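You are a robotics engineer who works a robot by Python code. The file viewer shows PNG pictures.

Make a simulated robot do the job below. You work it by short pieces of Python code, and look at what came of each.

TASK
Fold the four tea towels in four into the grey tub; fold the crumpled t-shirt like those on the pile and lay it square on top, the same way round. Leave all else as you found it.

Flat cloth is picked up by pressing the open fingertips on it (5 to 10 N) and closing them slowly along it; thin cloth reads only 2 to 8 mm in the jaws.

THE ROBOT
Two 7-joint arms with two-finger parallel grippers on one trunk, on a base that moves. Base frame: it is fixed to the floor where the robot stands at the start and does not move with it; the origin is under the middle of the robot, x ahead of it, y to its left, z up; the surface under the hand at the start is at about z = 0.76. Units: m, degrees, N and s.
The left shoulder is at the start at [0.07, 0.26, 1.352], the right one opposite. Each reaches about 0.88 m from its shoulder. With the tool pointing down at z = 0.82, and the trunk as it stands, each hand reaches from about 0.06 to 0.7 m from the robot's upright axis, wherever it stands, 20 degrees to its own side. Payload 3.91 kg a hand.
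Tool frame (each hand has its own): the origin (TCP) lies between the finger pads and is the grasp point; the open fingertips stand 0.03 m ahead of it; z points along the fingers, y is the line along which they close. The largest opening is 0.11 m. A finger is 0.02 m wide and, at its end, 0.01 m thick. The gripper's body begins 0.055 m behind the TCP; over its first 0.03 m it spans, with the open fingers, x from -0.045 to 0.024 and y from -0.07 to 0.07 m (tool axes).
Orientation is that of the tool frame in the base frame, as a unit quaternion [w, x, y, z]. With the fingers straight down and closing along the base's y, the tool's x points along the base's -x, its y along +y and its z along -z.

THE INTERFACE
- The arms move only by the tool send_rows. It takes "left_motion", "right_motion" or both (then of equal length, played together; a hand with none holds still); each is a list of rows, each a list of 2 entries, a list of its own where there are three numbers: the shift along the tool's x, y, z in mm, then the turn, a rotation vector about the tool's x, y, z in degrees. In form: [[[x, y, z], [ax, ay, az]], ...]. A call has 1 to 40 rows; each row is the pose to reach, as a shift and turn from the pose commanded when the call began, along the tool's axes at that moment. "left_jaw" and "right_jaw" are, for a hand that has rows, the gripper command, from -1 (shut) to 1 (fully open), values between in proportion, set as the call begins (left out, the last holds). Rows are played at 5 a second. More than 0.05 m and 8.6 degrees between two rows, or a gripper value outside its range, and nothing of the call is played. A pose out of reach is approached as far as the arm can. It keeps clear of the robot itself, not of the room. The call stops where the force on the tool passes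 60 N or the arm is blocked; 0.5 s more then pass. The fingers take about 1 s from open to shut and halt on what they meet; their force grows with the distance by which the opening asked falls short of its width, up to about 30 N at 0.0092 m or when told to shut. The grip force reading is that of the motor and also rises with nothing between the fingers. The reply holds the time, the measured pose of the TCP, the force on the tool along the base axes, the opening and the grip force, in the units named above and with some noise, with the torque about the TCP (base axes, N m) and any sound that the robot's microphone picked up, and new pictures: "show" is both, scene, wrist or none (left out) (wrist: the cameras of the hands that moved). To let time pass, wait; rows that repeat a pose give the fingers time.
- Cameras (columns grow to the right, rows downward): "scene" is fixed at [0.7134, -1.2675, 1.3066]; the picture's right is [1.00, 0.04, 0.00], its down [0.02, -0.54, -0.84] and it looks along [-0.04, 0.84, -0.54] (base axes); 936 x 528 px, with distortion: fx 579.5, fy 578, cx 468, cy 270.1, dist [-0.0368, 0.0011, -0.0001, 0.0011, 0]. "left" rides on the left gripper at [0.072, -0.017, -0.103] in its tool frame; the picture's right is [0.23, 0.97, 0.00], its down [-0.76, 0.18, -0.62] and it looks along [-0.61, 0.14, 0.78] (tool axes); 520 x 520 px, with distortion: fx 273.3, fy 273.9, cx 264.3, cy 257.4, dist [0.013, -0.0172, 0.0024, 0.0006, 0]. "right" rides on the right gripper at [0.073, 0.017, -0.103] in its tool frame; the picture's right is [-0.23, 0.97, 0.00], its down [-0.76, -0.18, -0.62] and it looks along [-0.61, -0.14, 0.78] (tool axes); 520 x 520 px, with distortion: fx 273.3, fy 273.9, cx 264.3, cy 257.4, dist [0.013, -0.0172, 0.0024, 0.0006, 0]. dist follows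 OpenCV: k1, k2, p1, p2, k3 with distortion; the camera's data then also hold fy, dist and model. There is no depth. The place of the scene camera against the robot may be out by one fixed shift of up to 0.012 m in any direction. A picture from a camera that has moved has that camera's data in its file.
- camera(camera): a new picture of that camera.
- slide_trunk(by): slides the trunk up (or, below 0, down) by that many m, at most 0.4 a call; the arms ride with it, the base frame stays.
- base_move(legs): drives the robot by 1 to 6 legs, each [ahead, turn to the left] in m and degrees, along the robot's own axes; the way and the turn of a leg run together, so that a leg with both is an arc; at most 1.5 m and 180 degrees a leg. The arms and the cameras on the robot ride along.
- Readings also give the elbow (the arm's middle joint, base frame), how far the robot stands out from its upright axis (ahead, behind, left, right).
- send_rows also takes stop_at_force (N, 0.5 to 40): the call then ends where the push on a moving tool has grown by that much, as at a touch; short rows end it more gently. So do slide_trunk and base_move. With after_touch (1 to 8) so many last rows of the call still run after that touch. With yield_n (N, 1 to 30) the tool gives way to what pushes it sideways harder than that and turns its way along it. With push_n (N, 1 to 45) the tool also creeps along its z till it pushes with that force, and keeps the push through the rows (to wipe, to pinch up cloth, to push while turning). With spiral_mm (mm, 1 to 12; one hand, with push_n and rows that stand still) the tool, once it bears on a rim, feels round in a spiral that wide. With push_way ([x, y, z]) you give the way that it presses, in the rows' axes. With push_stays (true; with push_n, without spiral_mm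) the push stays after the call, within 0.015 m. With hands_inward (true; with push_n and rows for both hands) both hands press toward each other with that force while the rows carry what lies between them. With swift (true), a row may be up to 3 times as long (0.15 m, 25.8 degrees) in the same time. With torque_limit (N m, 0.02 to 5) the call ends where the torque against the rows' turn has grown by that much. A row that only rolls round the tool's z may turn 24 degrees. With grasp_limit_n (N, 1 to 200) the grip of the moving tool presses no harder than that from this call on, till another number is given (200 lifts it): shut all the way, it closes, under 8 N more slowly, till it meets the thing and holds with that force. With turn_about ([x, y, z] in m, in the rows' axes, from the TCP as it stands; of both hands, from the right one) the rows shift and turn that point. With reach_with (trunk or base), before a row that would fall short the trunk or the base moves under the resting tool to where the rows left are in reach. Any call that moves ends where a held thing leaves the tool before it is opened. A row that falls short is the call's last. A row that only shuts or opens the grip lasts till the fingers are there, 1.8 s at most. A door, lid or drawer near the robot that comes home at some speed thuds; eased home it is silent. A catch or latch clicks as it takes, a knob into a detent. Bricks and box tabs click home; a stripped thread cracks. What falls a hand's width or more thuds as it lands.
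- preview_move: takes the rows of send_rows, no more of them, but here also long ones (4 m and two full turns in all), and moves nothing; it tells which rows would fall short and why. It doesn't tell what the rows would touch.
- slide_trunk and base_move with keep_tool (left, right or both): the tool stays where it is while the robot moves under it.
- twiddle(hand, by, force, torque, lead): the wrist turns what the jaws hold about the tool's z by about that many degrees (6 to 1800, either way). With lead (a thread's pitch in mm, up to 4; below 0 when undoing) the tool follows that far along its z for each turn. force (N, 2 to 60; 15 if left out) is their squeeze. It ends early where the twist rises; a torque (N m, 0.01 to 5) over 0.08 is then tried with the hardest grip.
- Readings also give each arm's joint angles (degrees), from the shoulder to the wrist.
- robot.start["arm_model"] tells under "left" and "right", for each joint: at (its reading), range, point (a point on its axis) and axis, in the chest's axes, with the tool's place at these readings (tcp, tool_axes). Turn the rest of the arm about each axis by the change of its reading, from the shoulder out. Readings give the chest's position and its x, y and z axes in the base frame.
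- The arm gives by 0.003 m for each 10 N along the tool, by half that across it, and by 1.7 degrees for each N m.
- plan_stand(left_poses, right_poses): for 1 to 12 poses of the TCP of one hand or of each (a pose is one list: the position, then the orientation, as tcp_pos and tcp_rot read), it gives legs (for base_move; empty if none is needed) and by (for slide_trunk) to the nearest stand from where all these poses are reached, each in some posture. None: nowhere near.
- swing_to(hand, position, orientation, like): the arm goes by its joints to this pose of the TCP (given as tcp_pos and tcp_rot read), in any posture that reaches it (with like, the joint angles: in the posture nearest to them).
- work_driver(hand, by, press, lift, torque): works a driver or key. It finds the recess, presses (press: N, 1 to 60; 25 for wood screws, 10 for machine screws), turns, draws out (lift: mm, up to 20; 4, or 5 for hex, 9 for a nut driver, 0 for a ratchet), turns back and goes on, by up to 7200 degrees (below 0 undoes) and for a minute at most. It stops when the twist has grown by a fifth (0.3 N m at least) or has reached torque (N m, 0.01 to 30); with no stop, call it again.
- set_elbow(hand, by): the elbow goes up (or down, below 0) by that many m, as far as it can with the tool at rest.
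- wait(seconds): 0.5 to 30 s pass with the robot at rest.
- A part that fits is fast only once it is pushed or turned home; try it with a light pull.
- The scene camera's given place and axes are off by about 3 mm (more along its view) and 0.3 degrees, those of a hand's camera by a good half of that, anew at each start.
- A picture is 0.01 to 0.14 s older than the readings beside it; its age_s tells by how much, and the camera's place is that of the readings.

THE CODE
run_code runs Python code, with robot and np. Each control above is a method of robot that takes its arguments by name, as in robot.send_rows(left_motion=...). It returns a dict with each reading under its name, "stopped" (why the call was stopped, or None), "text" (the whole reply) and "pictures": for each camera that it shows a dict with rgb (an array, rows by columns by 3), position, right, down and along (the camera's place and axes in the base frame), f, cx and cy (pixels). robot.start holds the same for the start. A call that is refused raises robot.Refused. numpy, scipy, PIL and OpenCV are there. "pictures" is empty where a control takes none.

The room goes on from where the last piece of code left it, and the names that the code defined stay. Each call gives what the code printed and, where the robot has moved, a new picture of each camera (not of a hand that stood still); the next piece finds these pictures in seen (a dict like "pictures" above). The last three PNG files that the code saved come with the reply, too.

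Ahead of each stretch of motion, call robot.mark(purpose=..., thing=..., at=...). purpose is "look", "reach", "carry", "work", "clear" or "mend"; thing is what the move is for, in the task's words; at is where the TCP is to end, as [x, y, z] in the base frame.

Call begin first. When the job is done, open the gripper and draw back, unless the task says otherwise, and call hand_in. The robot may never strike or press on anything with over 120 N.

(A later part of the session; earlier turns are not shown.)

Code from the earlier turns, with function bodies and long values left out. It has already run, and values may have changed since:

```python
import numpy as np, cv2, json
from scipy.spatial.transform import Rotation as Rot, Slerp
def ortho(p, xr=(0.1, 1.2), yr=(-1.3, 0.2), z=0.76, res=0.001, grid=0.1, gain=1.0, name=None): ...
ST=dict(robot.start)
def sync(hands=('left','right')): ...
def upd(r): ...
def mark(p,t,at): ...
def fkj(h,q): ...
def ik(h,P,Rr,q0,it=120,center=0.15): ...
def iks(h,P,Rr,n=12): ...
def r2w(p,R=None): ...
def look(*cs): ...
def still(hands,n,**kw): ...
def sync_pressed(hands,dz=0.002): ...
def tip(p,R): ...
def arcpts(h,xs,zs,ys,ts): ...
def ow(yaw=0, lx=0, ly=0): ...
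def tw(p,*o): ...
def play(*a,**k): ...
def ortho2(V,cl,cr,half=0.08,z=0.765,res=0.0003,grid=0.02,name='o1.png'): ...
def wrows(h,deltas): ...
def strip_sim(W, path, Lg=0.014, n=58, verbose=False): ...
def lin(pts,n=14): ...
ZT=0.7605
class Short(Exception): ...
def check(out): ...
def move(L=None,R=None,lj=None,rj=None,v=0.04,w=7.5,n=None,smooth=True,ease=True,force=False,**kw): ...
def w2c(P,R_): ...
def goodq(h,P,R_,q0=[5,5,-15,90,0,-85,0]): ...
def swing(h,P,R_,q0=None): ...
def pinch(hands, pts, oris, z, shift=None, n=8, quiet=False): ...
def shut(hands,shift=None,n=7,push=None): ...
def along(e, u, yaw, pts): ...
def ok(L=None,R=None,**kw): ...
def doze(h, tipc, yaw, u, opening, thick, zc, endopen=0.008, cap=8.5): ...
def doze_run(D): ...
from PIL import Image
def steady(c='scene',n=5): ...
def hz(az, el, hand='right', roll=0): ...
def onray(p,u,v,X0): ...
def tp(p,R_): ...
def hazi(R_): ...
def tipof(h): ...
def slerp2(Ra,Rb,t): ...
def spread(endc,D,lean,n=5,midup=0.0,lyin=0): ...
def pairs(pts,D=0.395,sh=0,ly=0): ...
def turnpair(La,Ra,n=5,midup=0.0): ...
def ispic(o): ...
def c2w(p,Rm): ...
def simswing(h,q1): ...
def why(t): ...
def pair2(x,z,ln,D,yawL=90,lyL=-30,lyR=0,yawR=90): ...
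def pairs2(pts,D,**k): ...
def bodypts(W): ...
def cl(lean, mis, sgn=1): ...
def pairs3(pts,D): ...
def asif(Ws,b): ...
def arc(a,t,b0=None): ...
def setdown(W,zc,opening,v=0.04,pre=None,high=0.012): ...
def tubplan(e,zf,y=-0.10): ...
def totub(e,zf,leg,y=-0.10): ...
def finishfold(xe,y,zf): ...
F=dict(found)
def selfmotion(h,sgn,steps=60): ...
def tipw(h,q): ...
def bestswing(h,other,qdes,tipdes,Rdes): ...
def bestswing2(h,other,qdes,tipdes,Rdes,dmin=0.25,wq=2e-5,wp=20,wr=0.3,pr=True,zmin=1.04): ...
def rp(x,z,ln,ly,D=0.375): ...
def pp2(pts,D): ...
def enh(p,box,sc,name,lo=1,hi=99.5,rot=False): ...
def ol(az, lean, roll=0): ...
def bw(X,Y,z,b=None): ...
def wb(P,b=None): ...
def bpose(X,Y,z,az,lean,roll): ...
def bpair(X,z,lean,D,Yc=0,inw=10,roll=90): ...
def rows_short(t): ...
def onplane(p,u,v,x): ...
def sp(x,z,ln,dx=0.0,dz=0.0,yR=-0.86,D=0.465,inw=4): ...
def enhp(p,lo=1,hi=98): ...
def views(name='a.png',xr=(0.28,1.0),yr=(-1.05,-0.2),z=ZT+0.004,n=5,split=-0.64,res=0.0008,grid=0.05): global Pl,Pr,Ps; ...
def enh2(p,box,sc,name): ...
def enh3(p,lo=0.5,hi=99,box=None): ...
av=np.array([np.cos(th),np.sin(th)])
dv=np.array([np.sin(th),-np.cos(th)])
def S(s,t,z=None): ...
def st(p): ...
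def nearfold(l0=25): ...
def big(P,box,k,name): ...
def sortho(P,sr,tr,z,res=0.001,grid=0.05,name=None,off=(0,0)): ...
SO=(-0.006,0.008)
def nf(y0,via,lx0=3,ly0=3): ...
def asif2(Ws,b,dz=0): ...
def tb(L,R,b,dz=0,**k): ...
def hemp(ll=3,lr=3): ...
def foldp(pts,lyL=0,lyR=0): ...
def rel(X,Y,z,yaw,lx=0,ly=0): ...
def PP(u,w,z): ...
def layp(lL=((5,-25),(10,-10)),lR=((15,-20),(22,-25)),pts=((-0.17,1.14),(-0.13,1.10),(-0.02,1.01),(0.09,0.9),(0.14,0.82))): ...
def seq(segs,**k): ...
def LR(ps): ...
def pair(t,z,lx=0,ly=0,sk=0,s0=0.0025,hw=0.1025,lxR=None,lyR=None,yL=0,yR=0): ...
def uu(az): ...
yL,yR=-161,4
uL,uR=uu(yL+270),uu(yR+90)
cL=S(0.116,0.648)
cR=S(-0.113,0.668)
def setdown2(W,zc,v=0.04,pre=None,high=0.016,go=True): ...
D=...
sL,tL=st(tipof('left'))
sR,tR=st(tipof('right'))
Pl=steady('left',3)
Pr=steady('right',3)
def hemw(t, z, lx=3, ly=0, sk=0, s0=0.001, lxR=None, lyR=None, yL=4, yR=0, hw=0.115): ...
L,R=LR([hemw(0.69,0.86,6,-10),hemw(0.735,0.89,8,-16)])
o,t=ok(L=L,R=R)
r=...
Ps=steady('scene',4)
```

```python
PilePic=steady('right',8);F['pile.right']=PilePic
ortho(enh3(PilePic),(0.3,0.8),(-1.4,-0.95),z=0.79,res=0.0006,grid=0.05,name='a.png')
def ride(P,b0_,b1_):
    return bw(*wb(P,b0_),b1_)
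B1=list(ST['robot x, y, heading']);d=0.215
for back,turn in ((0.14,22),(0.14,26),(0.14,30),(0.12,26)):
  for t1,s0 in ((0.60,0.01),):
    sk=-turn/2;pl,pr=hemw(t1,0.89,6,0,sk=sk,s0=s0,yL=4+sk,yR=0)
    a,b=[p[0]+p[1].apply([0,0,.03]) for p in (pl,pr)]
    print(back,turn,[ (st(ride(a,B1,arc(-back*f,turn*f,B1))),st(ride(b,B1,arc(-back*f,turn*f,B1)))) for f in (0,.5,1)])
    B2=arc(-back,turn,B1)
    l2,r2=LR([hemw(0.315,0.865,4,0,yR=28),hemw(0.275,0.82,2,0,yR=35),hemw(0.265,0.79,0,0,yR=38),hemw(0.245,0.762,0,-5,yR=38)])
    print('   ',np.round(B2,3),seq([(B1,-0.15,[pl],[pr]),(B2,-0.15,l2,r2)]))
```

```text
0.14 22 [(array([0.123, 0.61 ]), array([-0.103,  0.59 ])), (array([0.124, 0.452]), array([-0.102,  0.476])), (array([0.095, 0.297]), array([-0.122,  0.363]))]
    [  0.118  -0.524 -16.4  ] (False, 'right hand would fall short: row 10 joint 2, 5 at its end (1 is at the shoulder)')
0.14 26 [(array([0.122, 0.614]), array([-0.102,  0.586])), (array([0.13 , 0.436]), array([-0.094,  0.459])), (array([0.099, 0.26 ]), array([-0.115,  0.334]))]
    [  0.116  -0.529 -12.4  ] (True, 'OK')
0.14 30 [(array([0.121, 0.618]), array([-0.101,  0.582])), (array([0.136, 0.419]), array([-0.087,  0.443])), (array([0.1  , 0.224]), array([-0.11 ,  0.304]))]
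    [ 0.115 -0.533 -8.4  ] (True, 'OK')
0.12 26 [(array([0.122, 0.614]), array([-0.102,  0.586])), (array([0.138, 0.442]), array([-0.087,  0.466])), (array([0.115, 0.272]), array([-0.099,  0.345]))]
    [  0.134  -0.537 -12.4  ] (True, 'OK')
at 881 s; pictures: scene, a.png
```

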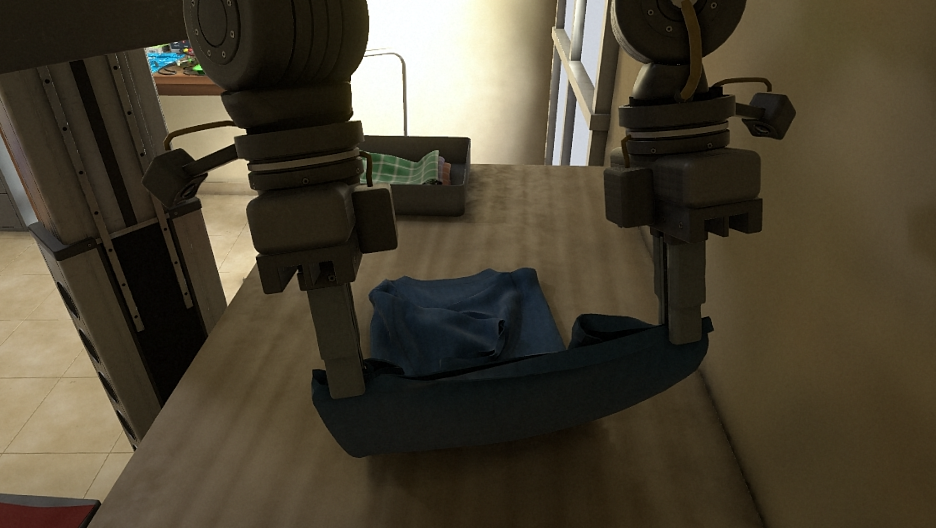

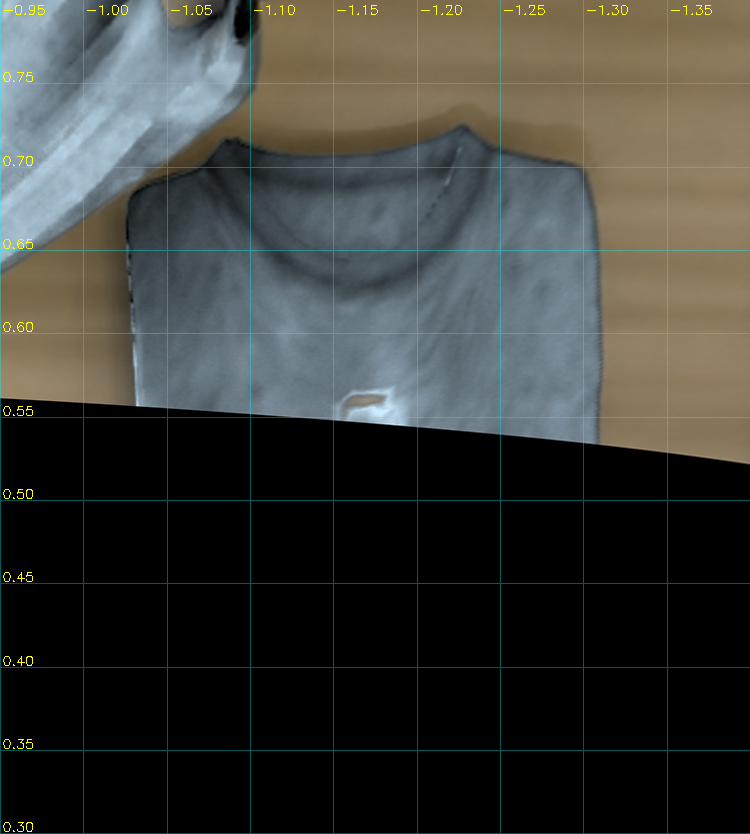

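```python
back,turn=0.13,27;sk=-18
pl,pr=hemw(0.648,0.885,6,-3,sk=sk,s0=0.003,yL=-12,yR=0,lyR=0)
a,b=[p[0]+p[1].apply([0,0,.03]) for p in (pl,pr)]
print([ (st(ride(a,B1,arc(-back*f,turn*f,B1))),st(ride(b,B1,arc(-back*f,turn*f,B1)))) for f in (0,.5,1)])
B2=arc(-back,turn,B1)
def endw(tL,tR,z,lx=0,ly=0,yL=0,yR=38,sL=0.116,sR=-0.112,zR=None): return tp(S(sL,tL,z),ow(-170.8+yL,lx,ly)),tp(S(sR,tR,zR or z),ow(9.2+yR,lx,ly))
l2,r2=LR([endw(0.315,0.31,0.86,4,0,4,32),endw(0.285,0.27,0.82,2,0),endw(0.275,0.255,0.79),endw(0.25,0.245,0.762,0,-6)])
o,t=seq([(B1,-0.15,[pl],[pr]),(B2,-0.15,l2,r2)]);print(t)
if o:
    mark('work','t-shirt',ride(pl[0],B1,B2))
    r=upd(robot.slide_trunk(by=-0.15));sync()
    r=move(L=[pl],R=[pr],lj=0,rj=0,v=0.03,quiet=True)
    r=upd(robot.base_move(legs=[[-back,turn]]));sync();print(r['stopped'],r['robot x, y, heading'],st(tipof('left')),st(tipof('right')),r['left_opening'],r['right_opening'])
Ps=steady('scene',4);Pl=steady('left',4);Pr=steady('right',4)
a=sortho(enh3(Pl),(-0.2,0.2),(0.18,0.66),ZT+0.012,res=0.0007,grid=0.05);b=sortho(enh3(Pr),(-0.2,0.2),(0.18,0.66),ZT+0.012,res=0.0007,grid=0.05)
Image.fromarray(np.hstack([a,b])).save('a.png')
```

```text
[(array([0.112, 0.672]), array([-0.106,  0.624])), (array([0.14 , 0.492]), array([-0.084,  0.498])), (array([0.125, 0.312]), array([-0.092,  0.369]))]
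OK
None [0.1252, -0.5349, -11.4] [0.124 0.31 ] [-0.091  0.367] 0.0036 0.004
at 888 s; pictures: scene, right, left, a.png
```

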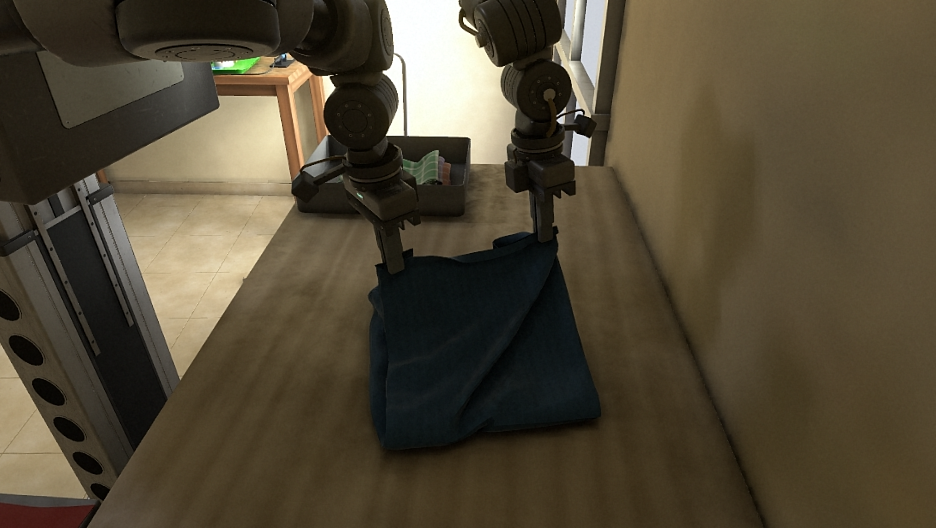

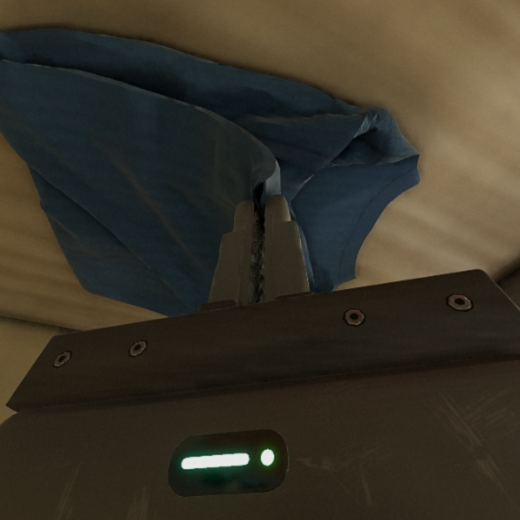

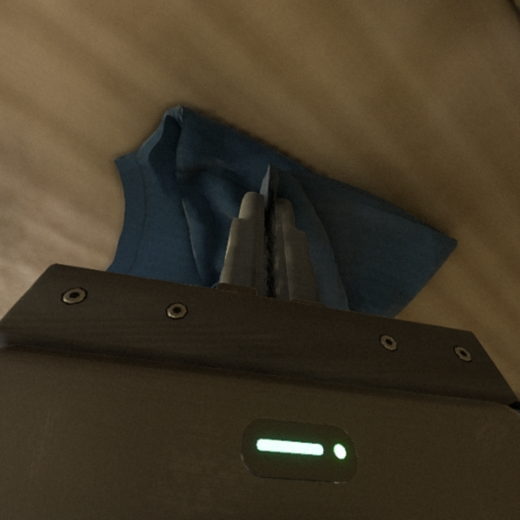

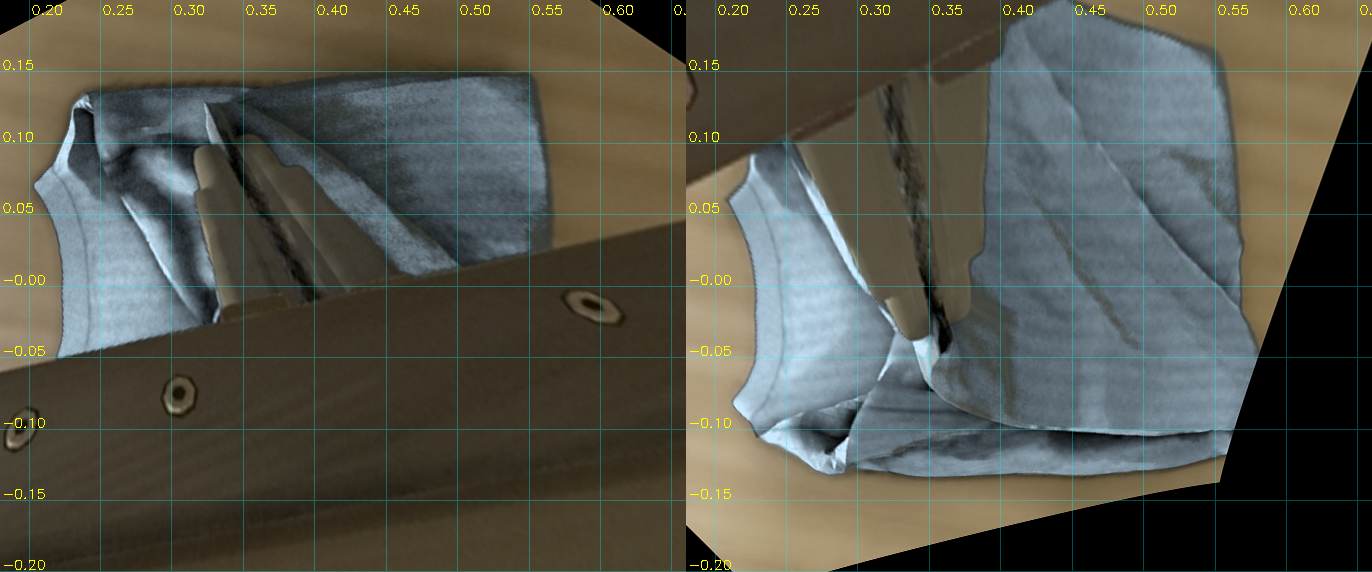

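```python
sync()
L,R=LR([endw(0.30,0.315,0.865,4,0,8,30,sL=0.119,sR=-0.107),endw(0.285,0.272,0.83,2,0,2,32,sL=0.117,sR=-0.114),endw(0.277,0.256,0.802,0,0,0,32,sL=0.116,sR=-0.115)])
o,t=ok(L=L,R=R);print(rows_short(t))
if not o:
    L,R=LR([endw(0.30,0.315,0.865,4,0,8,32,sL=0.119,sR=-0.107),endw(0.285,0.272,0.83,2,2,2,36,sL=0.117,sR=-0.114),endw(0.277,0.256,0.802,0,2,0,38,sL=0.116,sR=-0.115)])
    o,t=ok(L=L,R=R);print(rows_short(t))
mark('work','t-shirt',L[-1][0])
if o: r=move(L=L,R=R,lj=0,rj=0,v=0.02,quiet=True);print(r['left_opening'],r['right_opening'],r['left_joint angles'],r['right_joint angles'])
Ps=steady('scene',4);Pl=steady('left',4);Pr=steady('right',4)
a=sortho(enh3(Pl),(-0.2,0.2),(0.18,0.66),ZT+0.015,res=0.0007,grid=0.05);b=sortho(enh3(Pr),(-0.2,0.2),(0.18,0.66),ZT+0.015,res=0.0007,grid=0.05)
Image.fromarray(np.hstack([a,b])).save('a.png');sortho(enh3(Ps),(-0.2,0.2),(0.14,0.66),ZT+0.008,res=0.0006,name='c.png',off=SO);
```

```text
OK
0.0036 0.004 [91.2, 6.9, -125.2, 59.3, -59.3, 18.2, -12.5] [89.7, -18.1, -114.4, 84.4, -65.6, 1.9, 140.6]
at 891 s; pictures: scene, right, left, a.png, c.png
```

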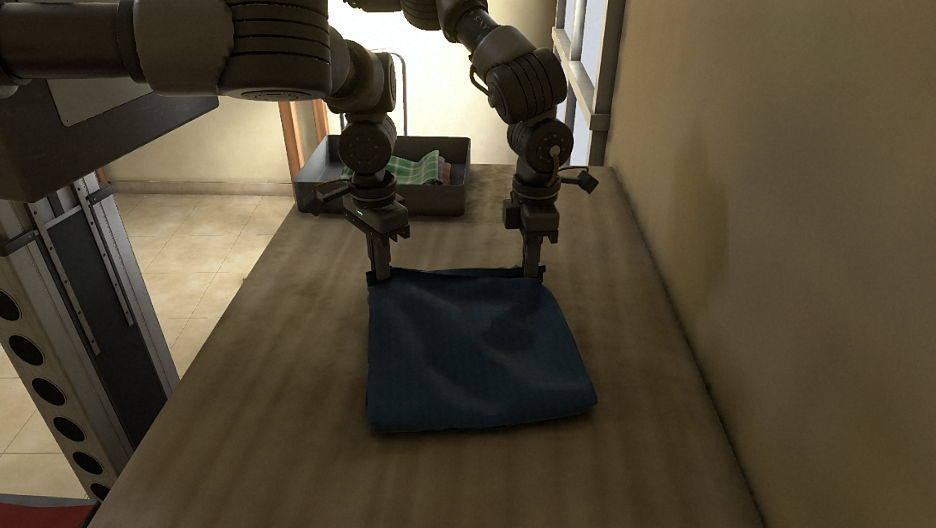

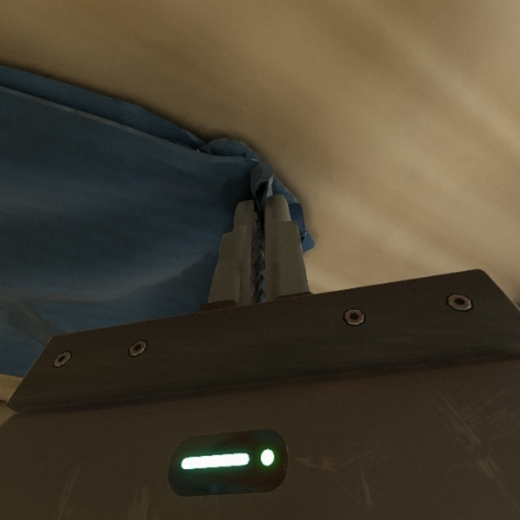

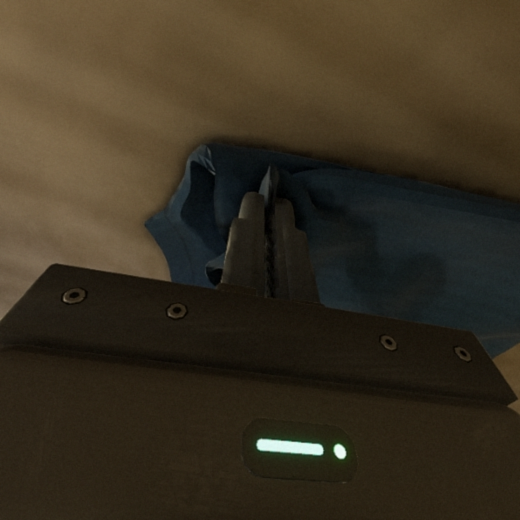

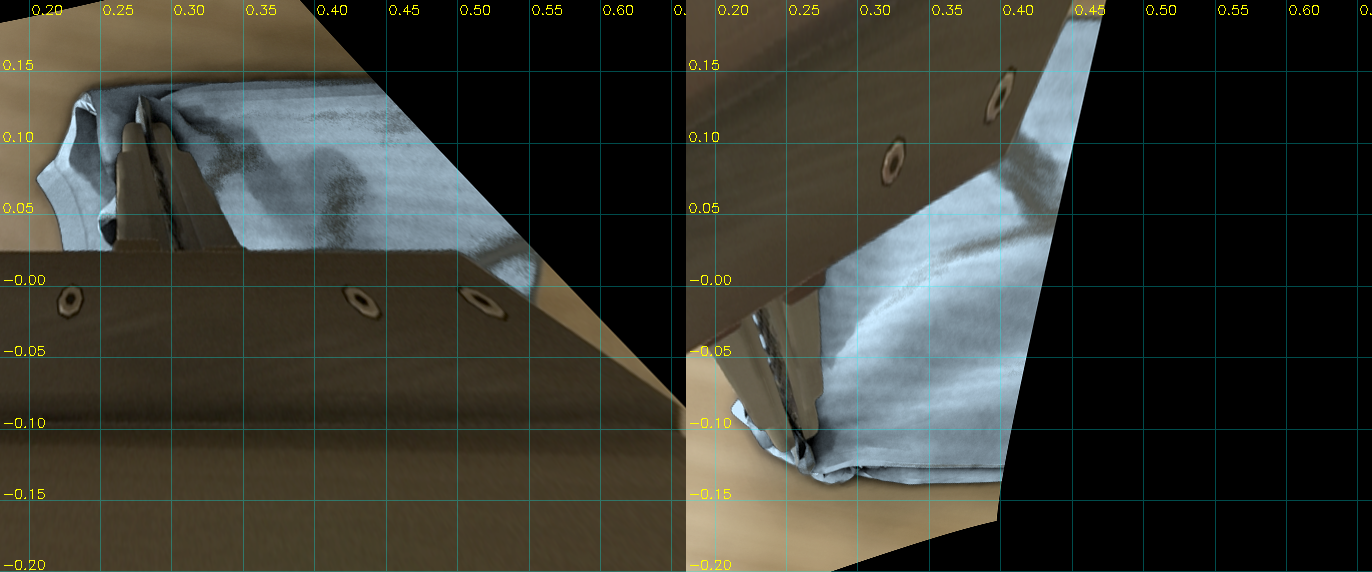

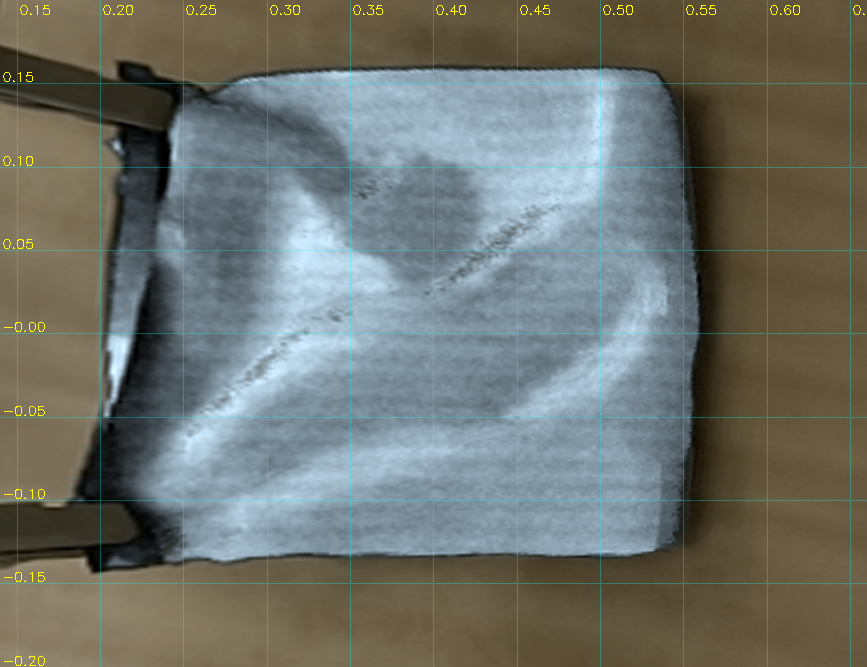

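```python
L,R=LR([endw(0.264,0.259,0.79,0,-2,0,32,sL=0.116,sR=-0.113,zR=0.794)])
o,t=ok(L=L,R=R);print(rows_short(t))
L2,R2=LR([endw(0.252,0.246,0.80,0,-2,0,32,sL=0.116,sR=-0.118,zR=0.804),endw(0.246,0.244,0.835,0,-2,0,34,sL=0.114,sR=-0.118)])
print(rows_short(ok(L=L+L2,R=R+R2)[1]))
mark('work','t-shirt',L[-1][0])
r=move(L=L,R=R,lj=0,rj=0,v=0.01,quiet=True);print(r['left_contact_force'],r['right_contact_force'])
mark('clear','t-shirt',L2[-1][0])
r=move(L=L2,R=R2,lj=0.035,rj=0.035,n=6,quiet=True)
Ps=steady('scene',4);Pl=steady('left',5);Pr=steady('right',5)
a=sortho(enh3(Pl),(0.0,0.2),(0.16,0.38),ZT+0.012,res=0.0003,grid=0.02);b=sortho(enh3(Pr),(-0.2,0.0),(0.16,0.38),ZT+0.012,res=0.0003,grid=0.02)
Image.fromarray(np.hstack([a[:666,:730],b[:666,:730]])).save('a.png');sortho(enh3(Ps),(-0.2,0.2),(0.14,0.66),ZT+0.008,res=0.0006,name='c.png',off=SO);
```

```text
OK
OK
[-0.1, 0.1, -0.6] [0.1, 0.3, 0.7]
at 896 s; pictures: scene, right, left, a.png, c.png
```

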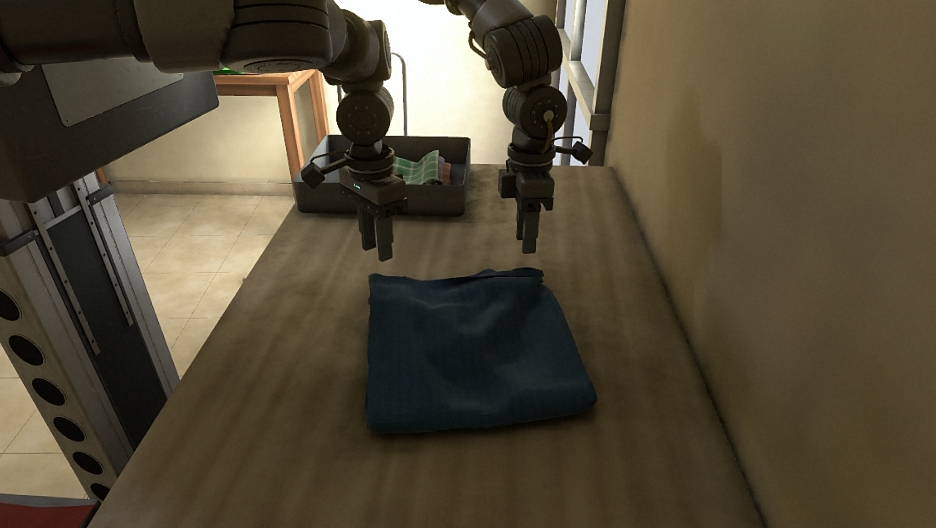

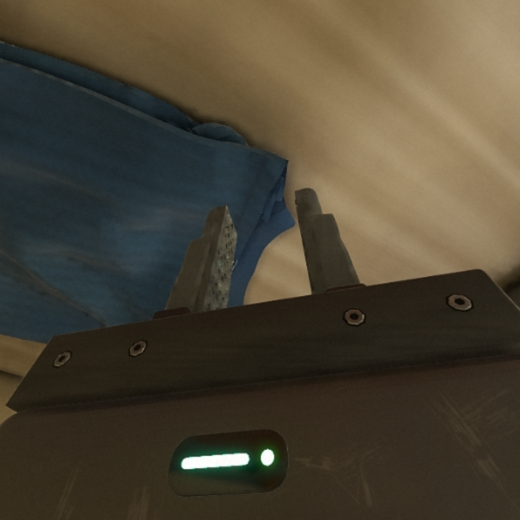

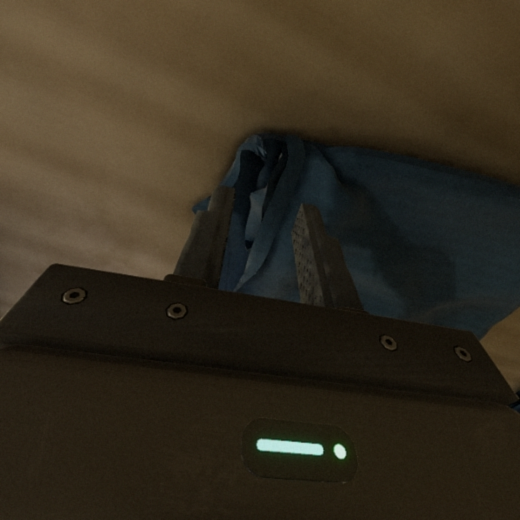

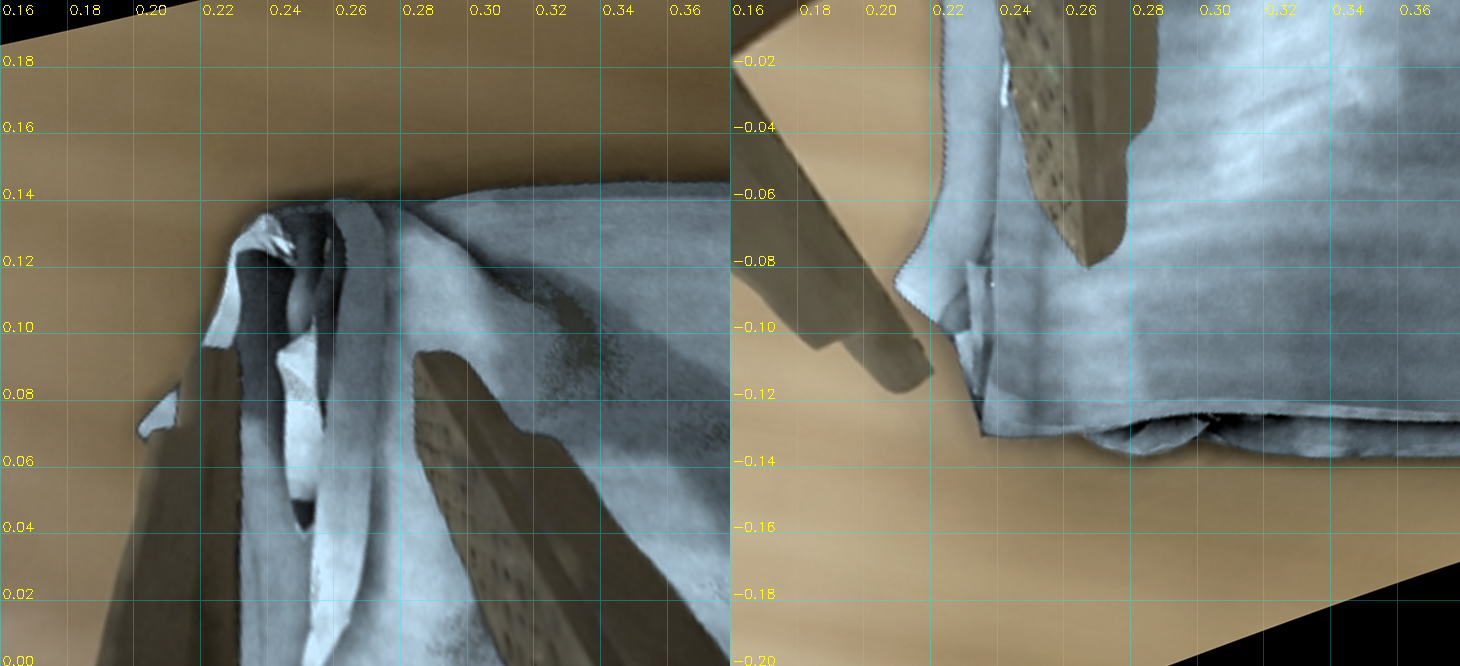

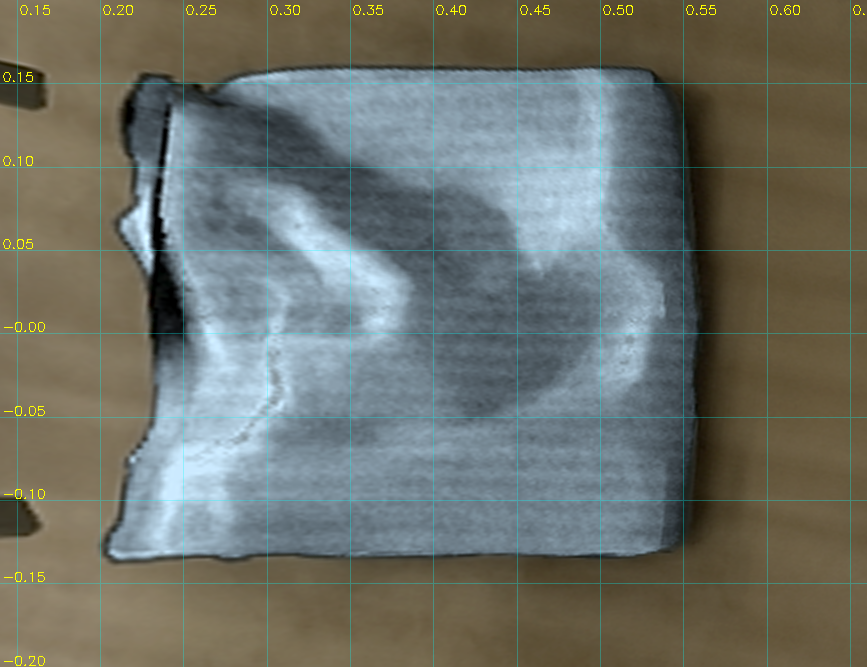

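```python
def stw(a,b): return a*av+b*dv
yL=-170.8;uL=dv.copy();cL=S(0.112,0.2405)
def dz2(c,yaw,u,op,th,zc,cap,endopen=0.012): return doze('x',c,yaw,u,op,th,zc,endopen=endopen,cap=cap)
for yR in (42,48,54):
  uR=uu(yR-90);cR=S(-0.110,0.244)
  for cap in (16,13,11):
    DL=dz2(cL,yL,uL,0.047,0.011,0.793,cap);DR=dz2(cR,yR,uR,0.045,0.011,0.793,cap)
    L=[(DL[0][0]+[0,0,0.03],DL[1][0]),(DL[0][0],DL[1][0]),(DL[0][-1],DL[1][len(DL[0])-1])];R=[(DR[0][0]+[0,0,0.03],DR[1][0]),(DR[0][0],DR[1][0]),(DR[0][-1],DR[1][len(DR[0])-1])]
    print(yR,cap,rows_short(ok(L=L,R=R)[1]))
```

```text
42 16 right hand would fall short: row 3 joint 2, 5 at its end (1 is at the shoulder)
42 13 right hand would fall short: row 3 joint 2, 5 at its end (1 is at the shoulder)
42 11 OK
48 16 right hand would fall short: row 4 joint 2, 5 at its end (1 is at the shoulder)
48 13 OK
48 11 OK
54 16 OK
54 13 OK
54 11 OK
at 896 s; pictures: scene
```

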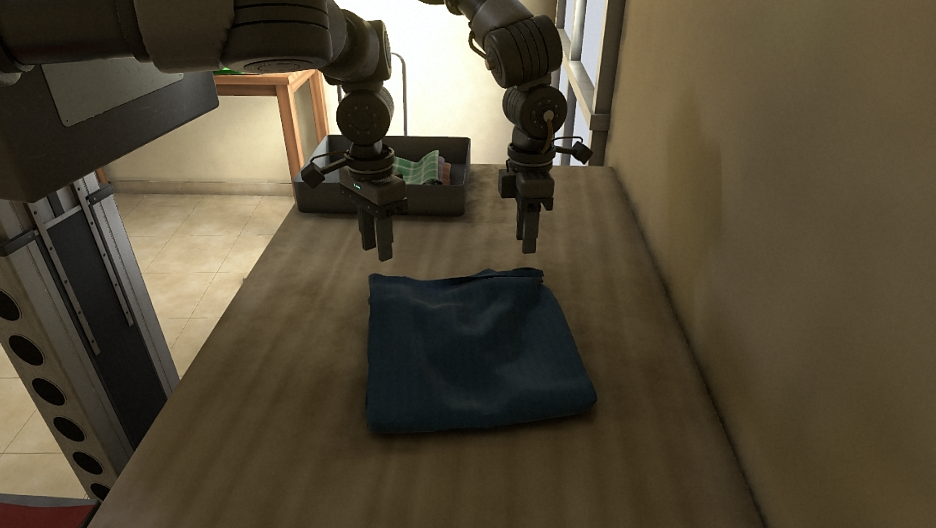

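```python
yR=48;uR=uu(yR-90)
B2=list(ST['robot x, y, heading']);CZ=ST['chest position'][2];print(B2,CZ)
HW=0.107
def layp(lL=((0,-22),(8,-8)),lR=((10,-15),(18,-22)),pts=((-0.165,1.14),(-0.15,1.085),(-0.06,1.02),(0.05,0.92),(0.115,0.82)),yr=120,yl=-87.5):
    L=[];R=[]
    for k,(u,z) in enumerate(pts):
        f=(u+0.165)/0.28;a=np.array(lL[0])*(1-f)+np.array(lL[1])*f;c=np.array(lR[0])*(1-f)+np.array(lR[1])*f
        L.append(tp(PP(u,HW,z),ow(yl,*a)));R.append(tp(PP(u,-HW,z),ow(yr,*c)))
    return L,R
def relpair(X,Y,z,phi,yl,yr,lL=(0,0),lR=(0,0)):
    c=np.array([np.cos(np.radians(phi)),np.sin(np.radians(phi))])*HW
    Rz=Rot.from_euler('z',B2[2],degrees=True)
    return tp(bw(X+c[0],Y+c[1],z,B2),Rz*ow(yl,*lL)),tp(bw(X-c[0],Y-c[1],z,B2),Rz*ow(yr,*lR))
lift=[(tp(S(0.112,0.262,0.765),ow(-170.8,0,-10)),tp(S(-0.10,0.258,0.765),ow(48,7,-7))),(tp(S(0.112,0.31,0.86),ow(-170.8,3,0)),tp(S(-0.10,0.306,0.86),ow(48,3,0))),(tp(S(0.112,0.42,0.97),ow(-165,8,0)),tp(S(-0.10,0.42,0.97),ow(52,5,0)))]
for B3 in [(0.24,-0.61,-46),(0.24,-0.61,-50),(0.24,-0.61,-54),(0.22,-0.61,-50)]:
  for up in (0.03,0.08,0.13):
    zt=1.14-up
    mid=[relpair(0.52,-0.03,1.0,55,-125,90,(8,0),(8,0)),relpair(0.52,-0.13,zt,100,-80,130,(12,-5),(12,0))]
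    l1,r1=LR(lift+mid);l2,r2=layp()
    print(B3,up,seq([(B2,0,l1,r1),(B3,up,l2,r2)])[1][:150])
```

```text
[0.1252, -0.5349, -11.4] 1.2077
(0.24, -0.61, -46) 0.03 left hand would fall short: row 26 the arm would meet the robot's body
(0.24, -0.61, -46) 0.08 left hand would fall short: row 27 the arm would meet the robot's body
(0.24, -0.61, -46) 0.13 left hand would fall short: row 27 joint 2 at its end (1 is at the shoulder)
(0.24, -0.61, -50) 0.03 OK
(0.24, -0.61, -50) 0.08 OK
(0.24, -0.61, -50) 0.13 right hand would fall short: row 37 joint 3 at its end (1 is at the shoulder)
(0.24, -0.61, -54) 0.03 OK
(0.24, -0.61, -54) 0.08 right hand would fall short: row 38 joint 3 at its end (1 is at the shoulder)
(0.24, -0.61, -54) 0.13 right hand would fall short: row 37 joint 3 at its end (1 is at the shoulder)
(0.22, -0.61, -50) 0.03 OK
(0.22, -0.61, -50) 0.08 right hand would fall short: row 37 joint 3 at its end (1 is at the shoulder)
(0.22, -0.61, -50) 0.13 right hand would fall short: row 36 joint 3 at its end (1 is at the shoulder)
at 896 s; pictures: scene
```

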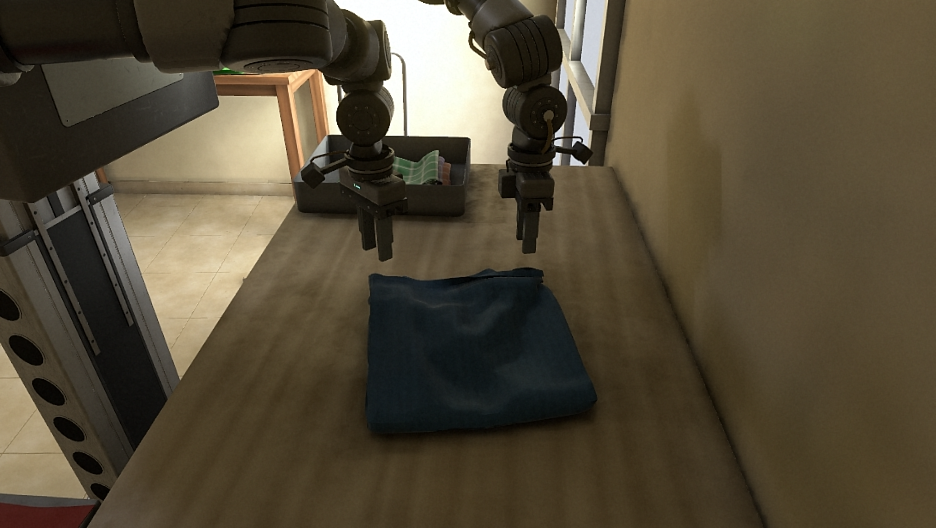

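```python
l=11.0
RL=ow(yL,l*uL[0],l*uL[1]);RR=ow(yR,l*uR[0],l*uR[1]);cR=S(-0.110,0.244)
def tcpat(c,R_,z): p=tip([c[0],c[1],0],R_);p[2]=z;return (p,R_)
c1=S(0.112,0.25)
mark('reach','folded t-shirt',tcpat(cL,RL,0.795)[0])
move(L=[tcpat(c1,RL,0.84),tcpat(c1,RL,0.803)],R=[tcpat(cR,RR,0.84),tcpat(cR,RR,0.815)],lj=0.066,rj=0.045,v=0.014,quiet=True)
f0={h:(np.array(ST[h+'_contact_force']),np.array(ST[h+'_wrist_torque'])) for h in('left','right')};print(f0)
move(L=[tcpat(cL,RL,0.801)],R=[tcpat(cR,RR,0.803)],lj=0.047,rj=0.045,n=2,quiet=True)
r=move(L=[tcpat(cL,RL,0.7945)],R=[tcpat(cR,RR,0.7942)],v=0.005,hold=1,quiet=True)
def cop(r,U):
    for h,u in U.items():
        f=np.array(r[h+'_contact_force'])-f0[h][0];t=np.array(r[h+'_wrist_torque'])-f0[h][1]
        rx=(-0.03*f[0]-t[1])/max(f[2],.5);ry=(t[0]-0.03*f[1])/max(f[2],.5)
        print(h,'z',r[h+'_tcp_pos'][2],'Fz %.1f'%f[2],'cop %.3f'%(rx*u[0]+ry*u[1]),r[h+'_opening'])
cop(r,{'left':uL,'right':uR})
Pl=steady('left',4);Pr=steady('right',4)
Image.fromarray(np.hstack([enh3(Pl)['rgb'][80:320,130:400],enh3(Pr)['rgb'][80:320,130:400]])).resize((1620,720),Image.LANCZOS).save('a.png')
```

```text
{'left': (array([0.1, 0.7, 0.2]), array([-0.12,  0.  ,  0.  ])), 'right': (array([0. , 0.6, 0.3]), array([-0.07, -0.01, -0.01]))}
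left z 0.7958 Fz 1.1 cop 0.021 0.0467
right z 0.7956 Fz 5.2 cop -0.009 0.0448
at 901 s; pictures: scene, right, left, a.png
```

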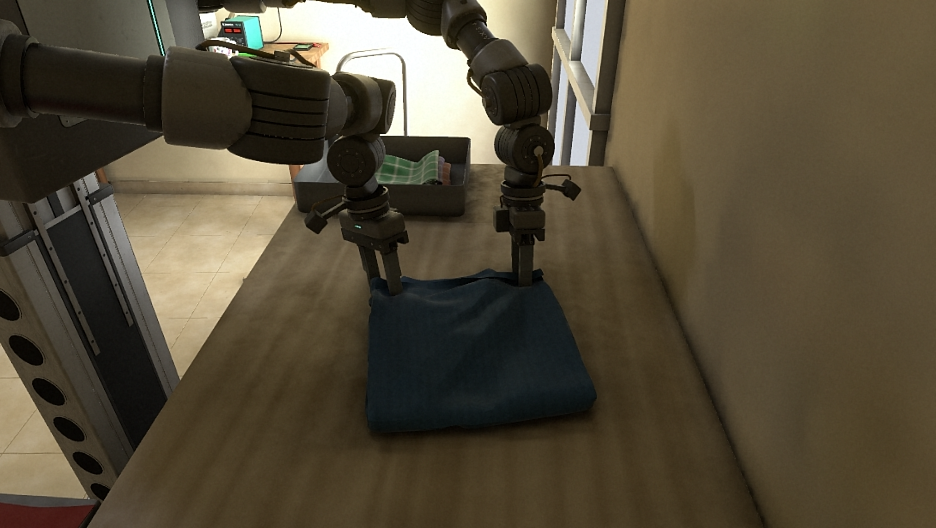

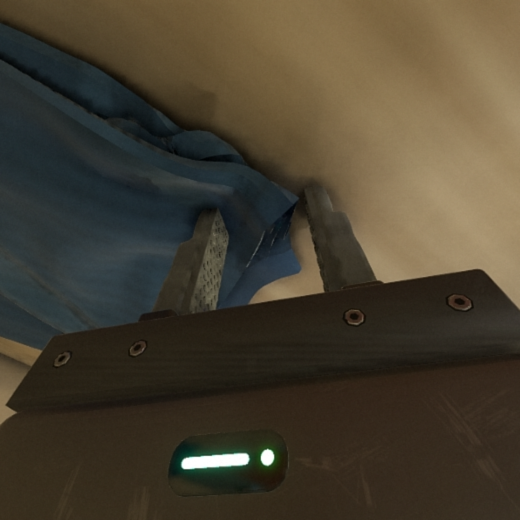

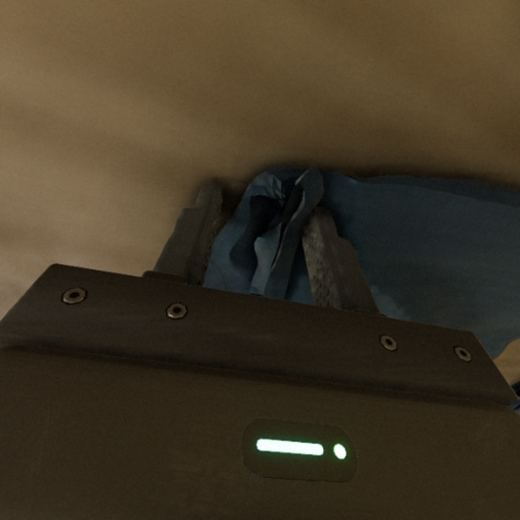

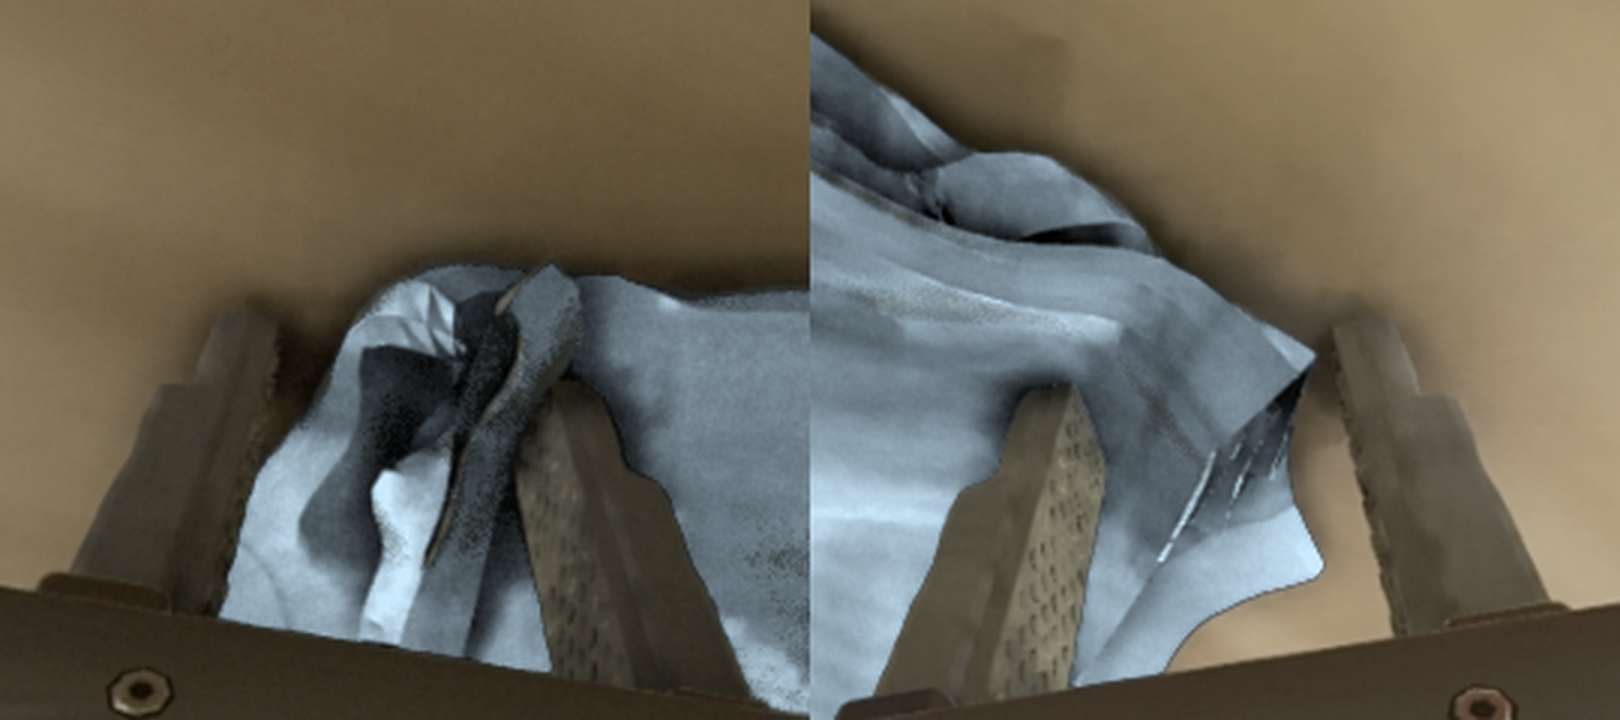

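```python
r=move(L=[tcpat(cL,RL,0.7928)],R=[tcpat(cR,RR,0.7939)],n=1,hold=1,quiet=True);cop(r,{'left':uL,'right':uR})
D={'left':dz2(cL,yL,uL,0.047,0.011,0.7928,14,0.010),'right':dz2(cR,yR,uR,0.045,0.011,0.7939,13,0.010)}
n=max(len(v[0]) for v in D.values())
for h,(pp,rr) in list(D.items()):
    idx=np.minimum(np.arange(n),len(pp)-1);D[h]=(pp[idx],rr[idx])
t=check(D);print(rows_short(t))
if 'every row' in t:
    mark('work','folded t-shirt',D['left'][0][-1])
    doze_run(D)
    r=still(('left','right'),2,grasp_limit_n=200,left_jaw=-1,right_jaw=-1);print(r['left_opening'],r['right_opening'],r['left_grasp_force'],r['right_grasp_force'])
    sL,tL=st(tipof('left'));sR,tR=st(tipof('right'));print(sL,tL,sR,tR)
    L=[tp(S(sL,tL+0.003,0.785),ow(yL,1,-9)),tp(S(sL+0.001,tL+0.02,0.83),ow(yL,2,-3))]
    R=[tp(S(sR,tR+0.003,0.785),ow(yR,6,-6)),tp(S(sR-0.001,tR+0.02,0.83),ow(yR,3,-2))]
    mark('carry','folded t-shirt',L[-1][0])
    r=move(L=L,R=R,lj=0,rj=0,v=0.018,quiet=True,grasp_limit_n=200);print(r['left_opening'],r['right_opening'],r['left_contact_force'],r['right_contact_force'])
Pl=steady('left',4);Pr=steady('right',4);Ps=steady('scene',3)
Image.fromarray(np.hstack([enh3(Pl)['rgb'][80:320,130:400],enh3(Pr)['rgb'][80:320,130:400]])).resize((1620,720),Image.LANCZOS).save('a.png');big(Ps,(340,200,620,450),4,'b.png')
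```

```text
left z 0.7957 Fz 6.1 cop -0.019 0.0467
right z 0.7956 Fz 4.3 cop -0.008 0.0448
OK
  shut {'left': (0.0086, 22.2, 8.3), 'right': (0.0067, 25.5, 8.1)}
0.0086 0.0067 22.6 25.3
0.112 0.259 -0.099 0.258
0.007 0.0061 [-0.4, 0.5, -1.0] [0.3, 0.7, 0.1]
at 910 s; pictures: scene, right, left, a.png, b.png
```

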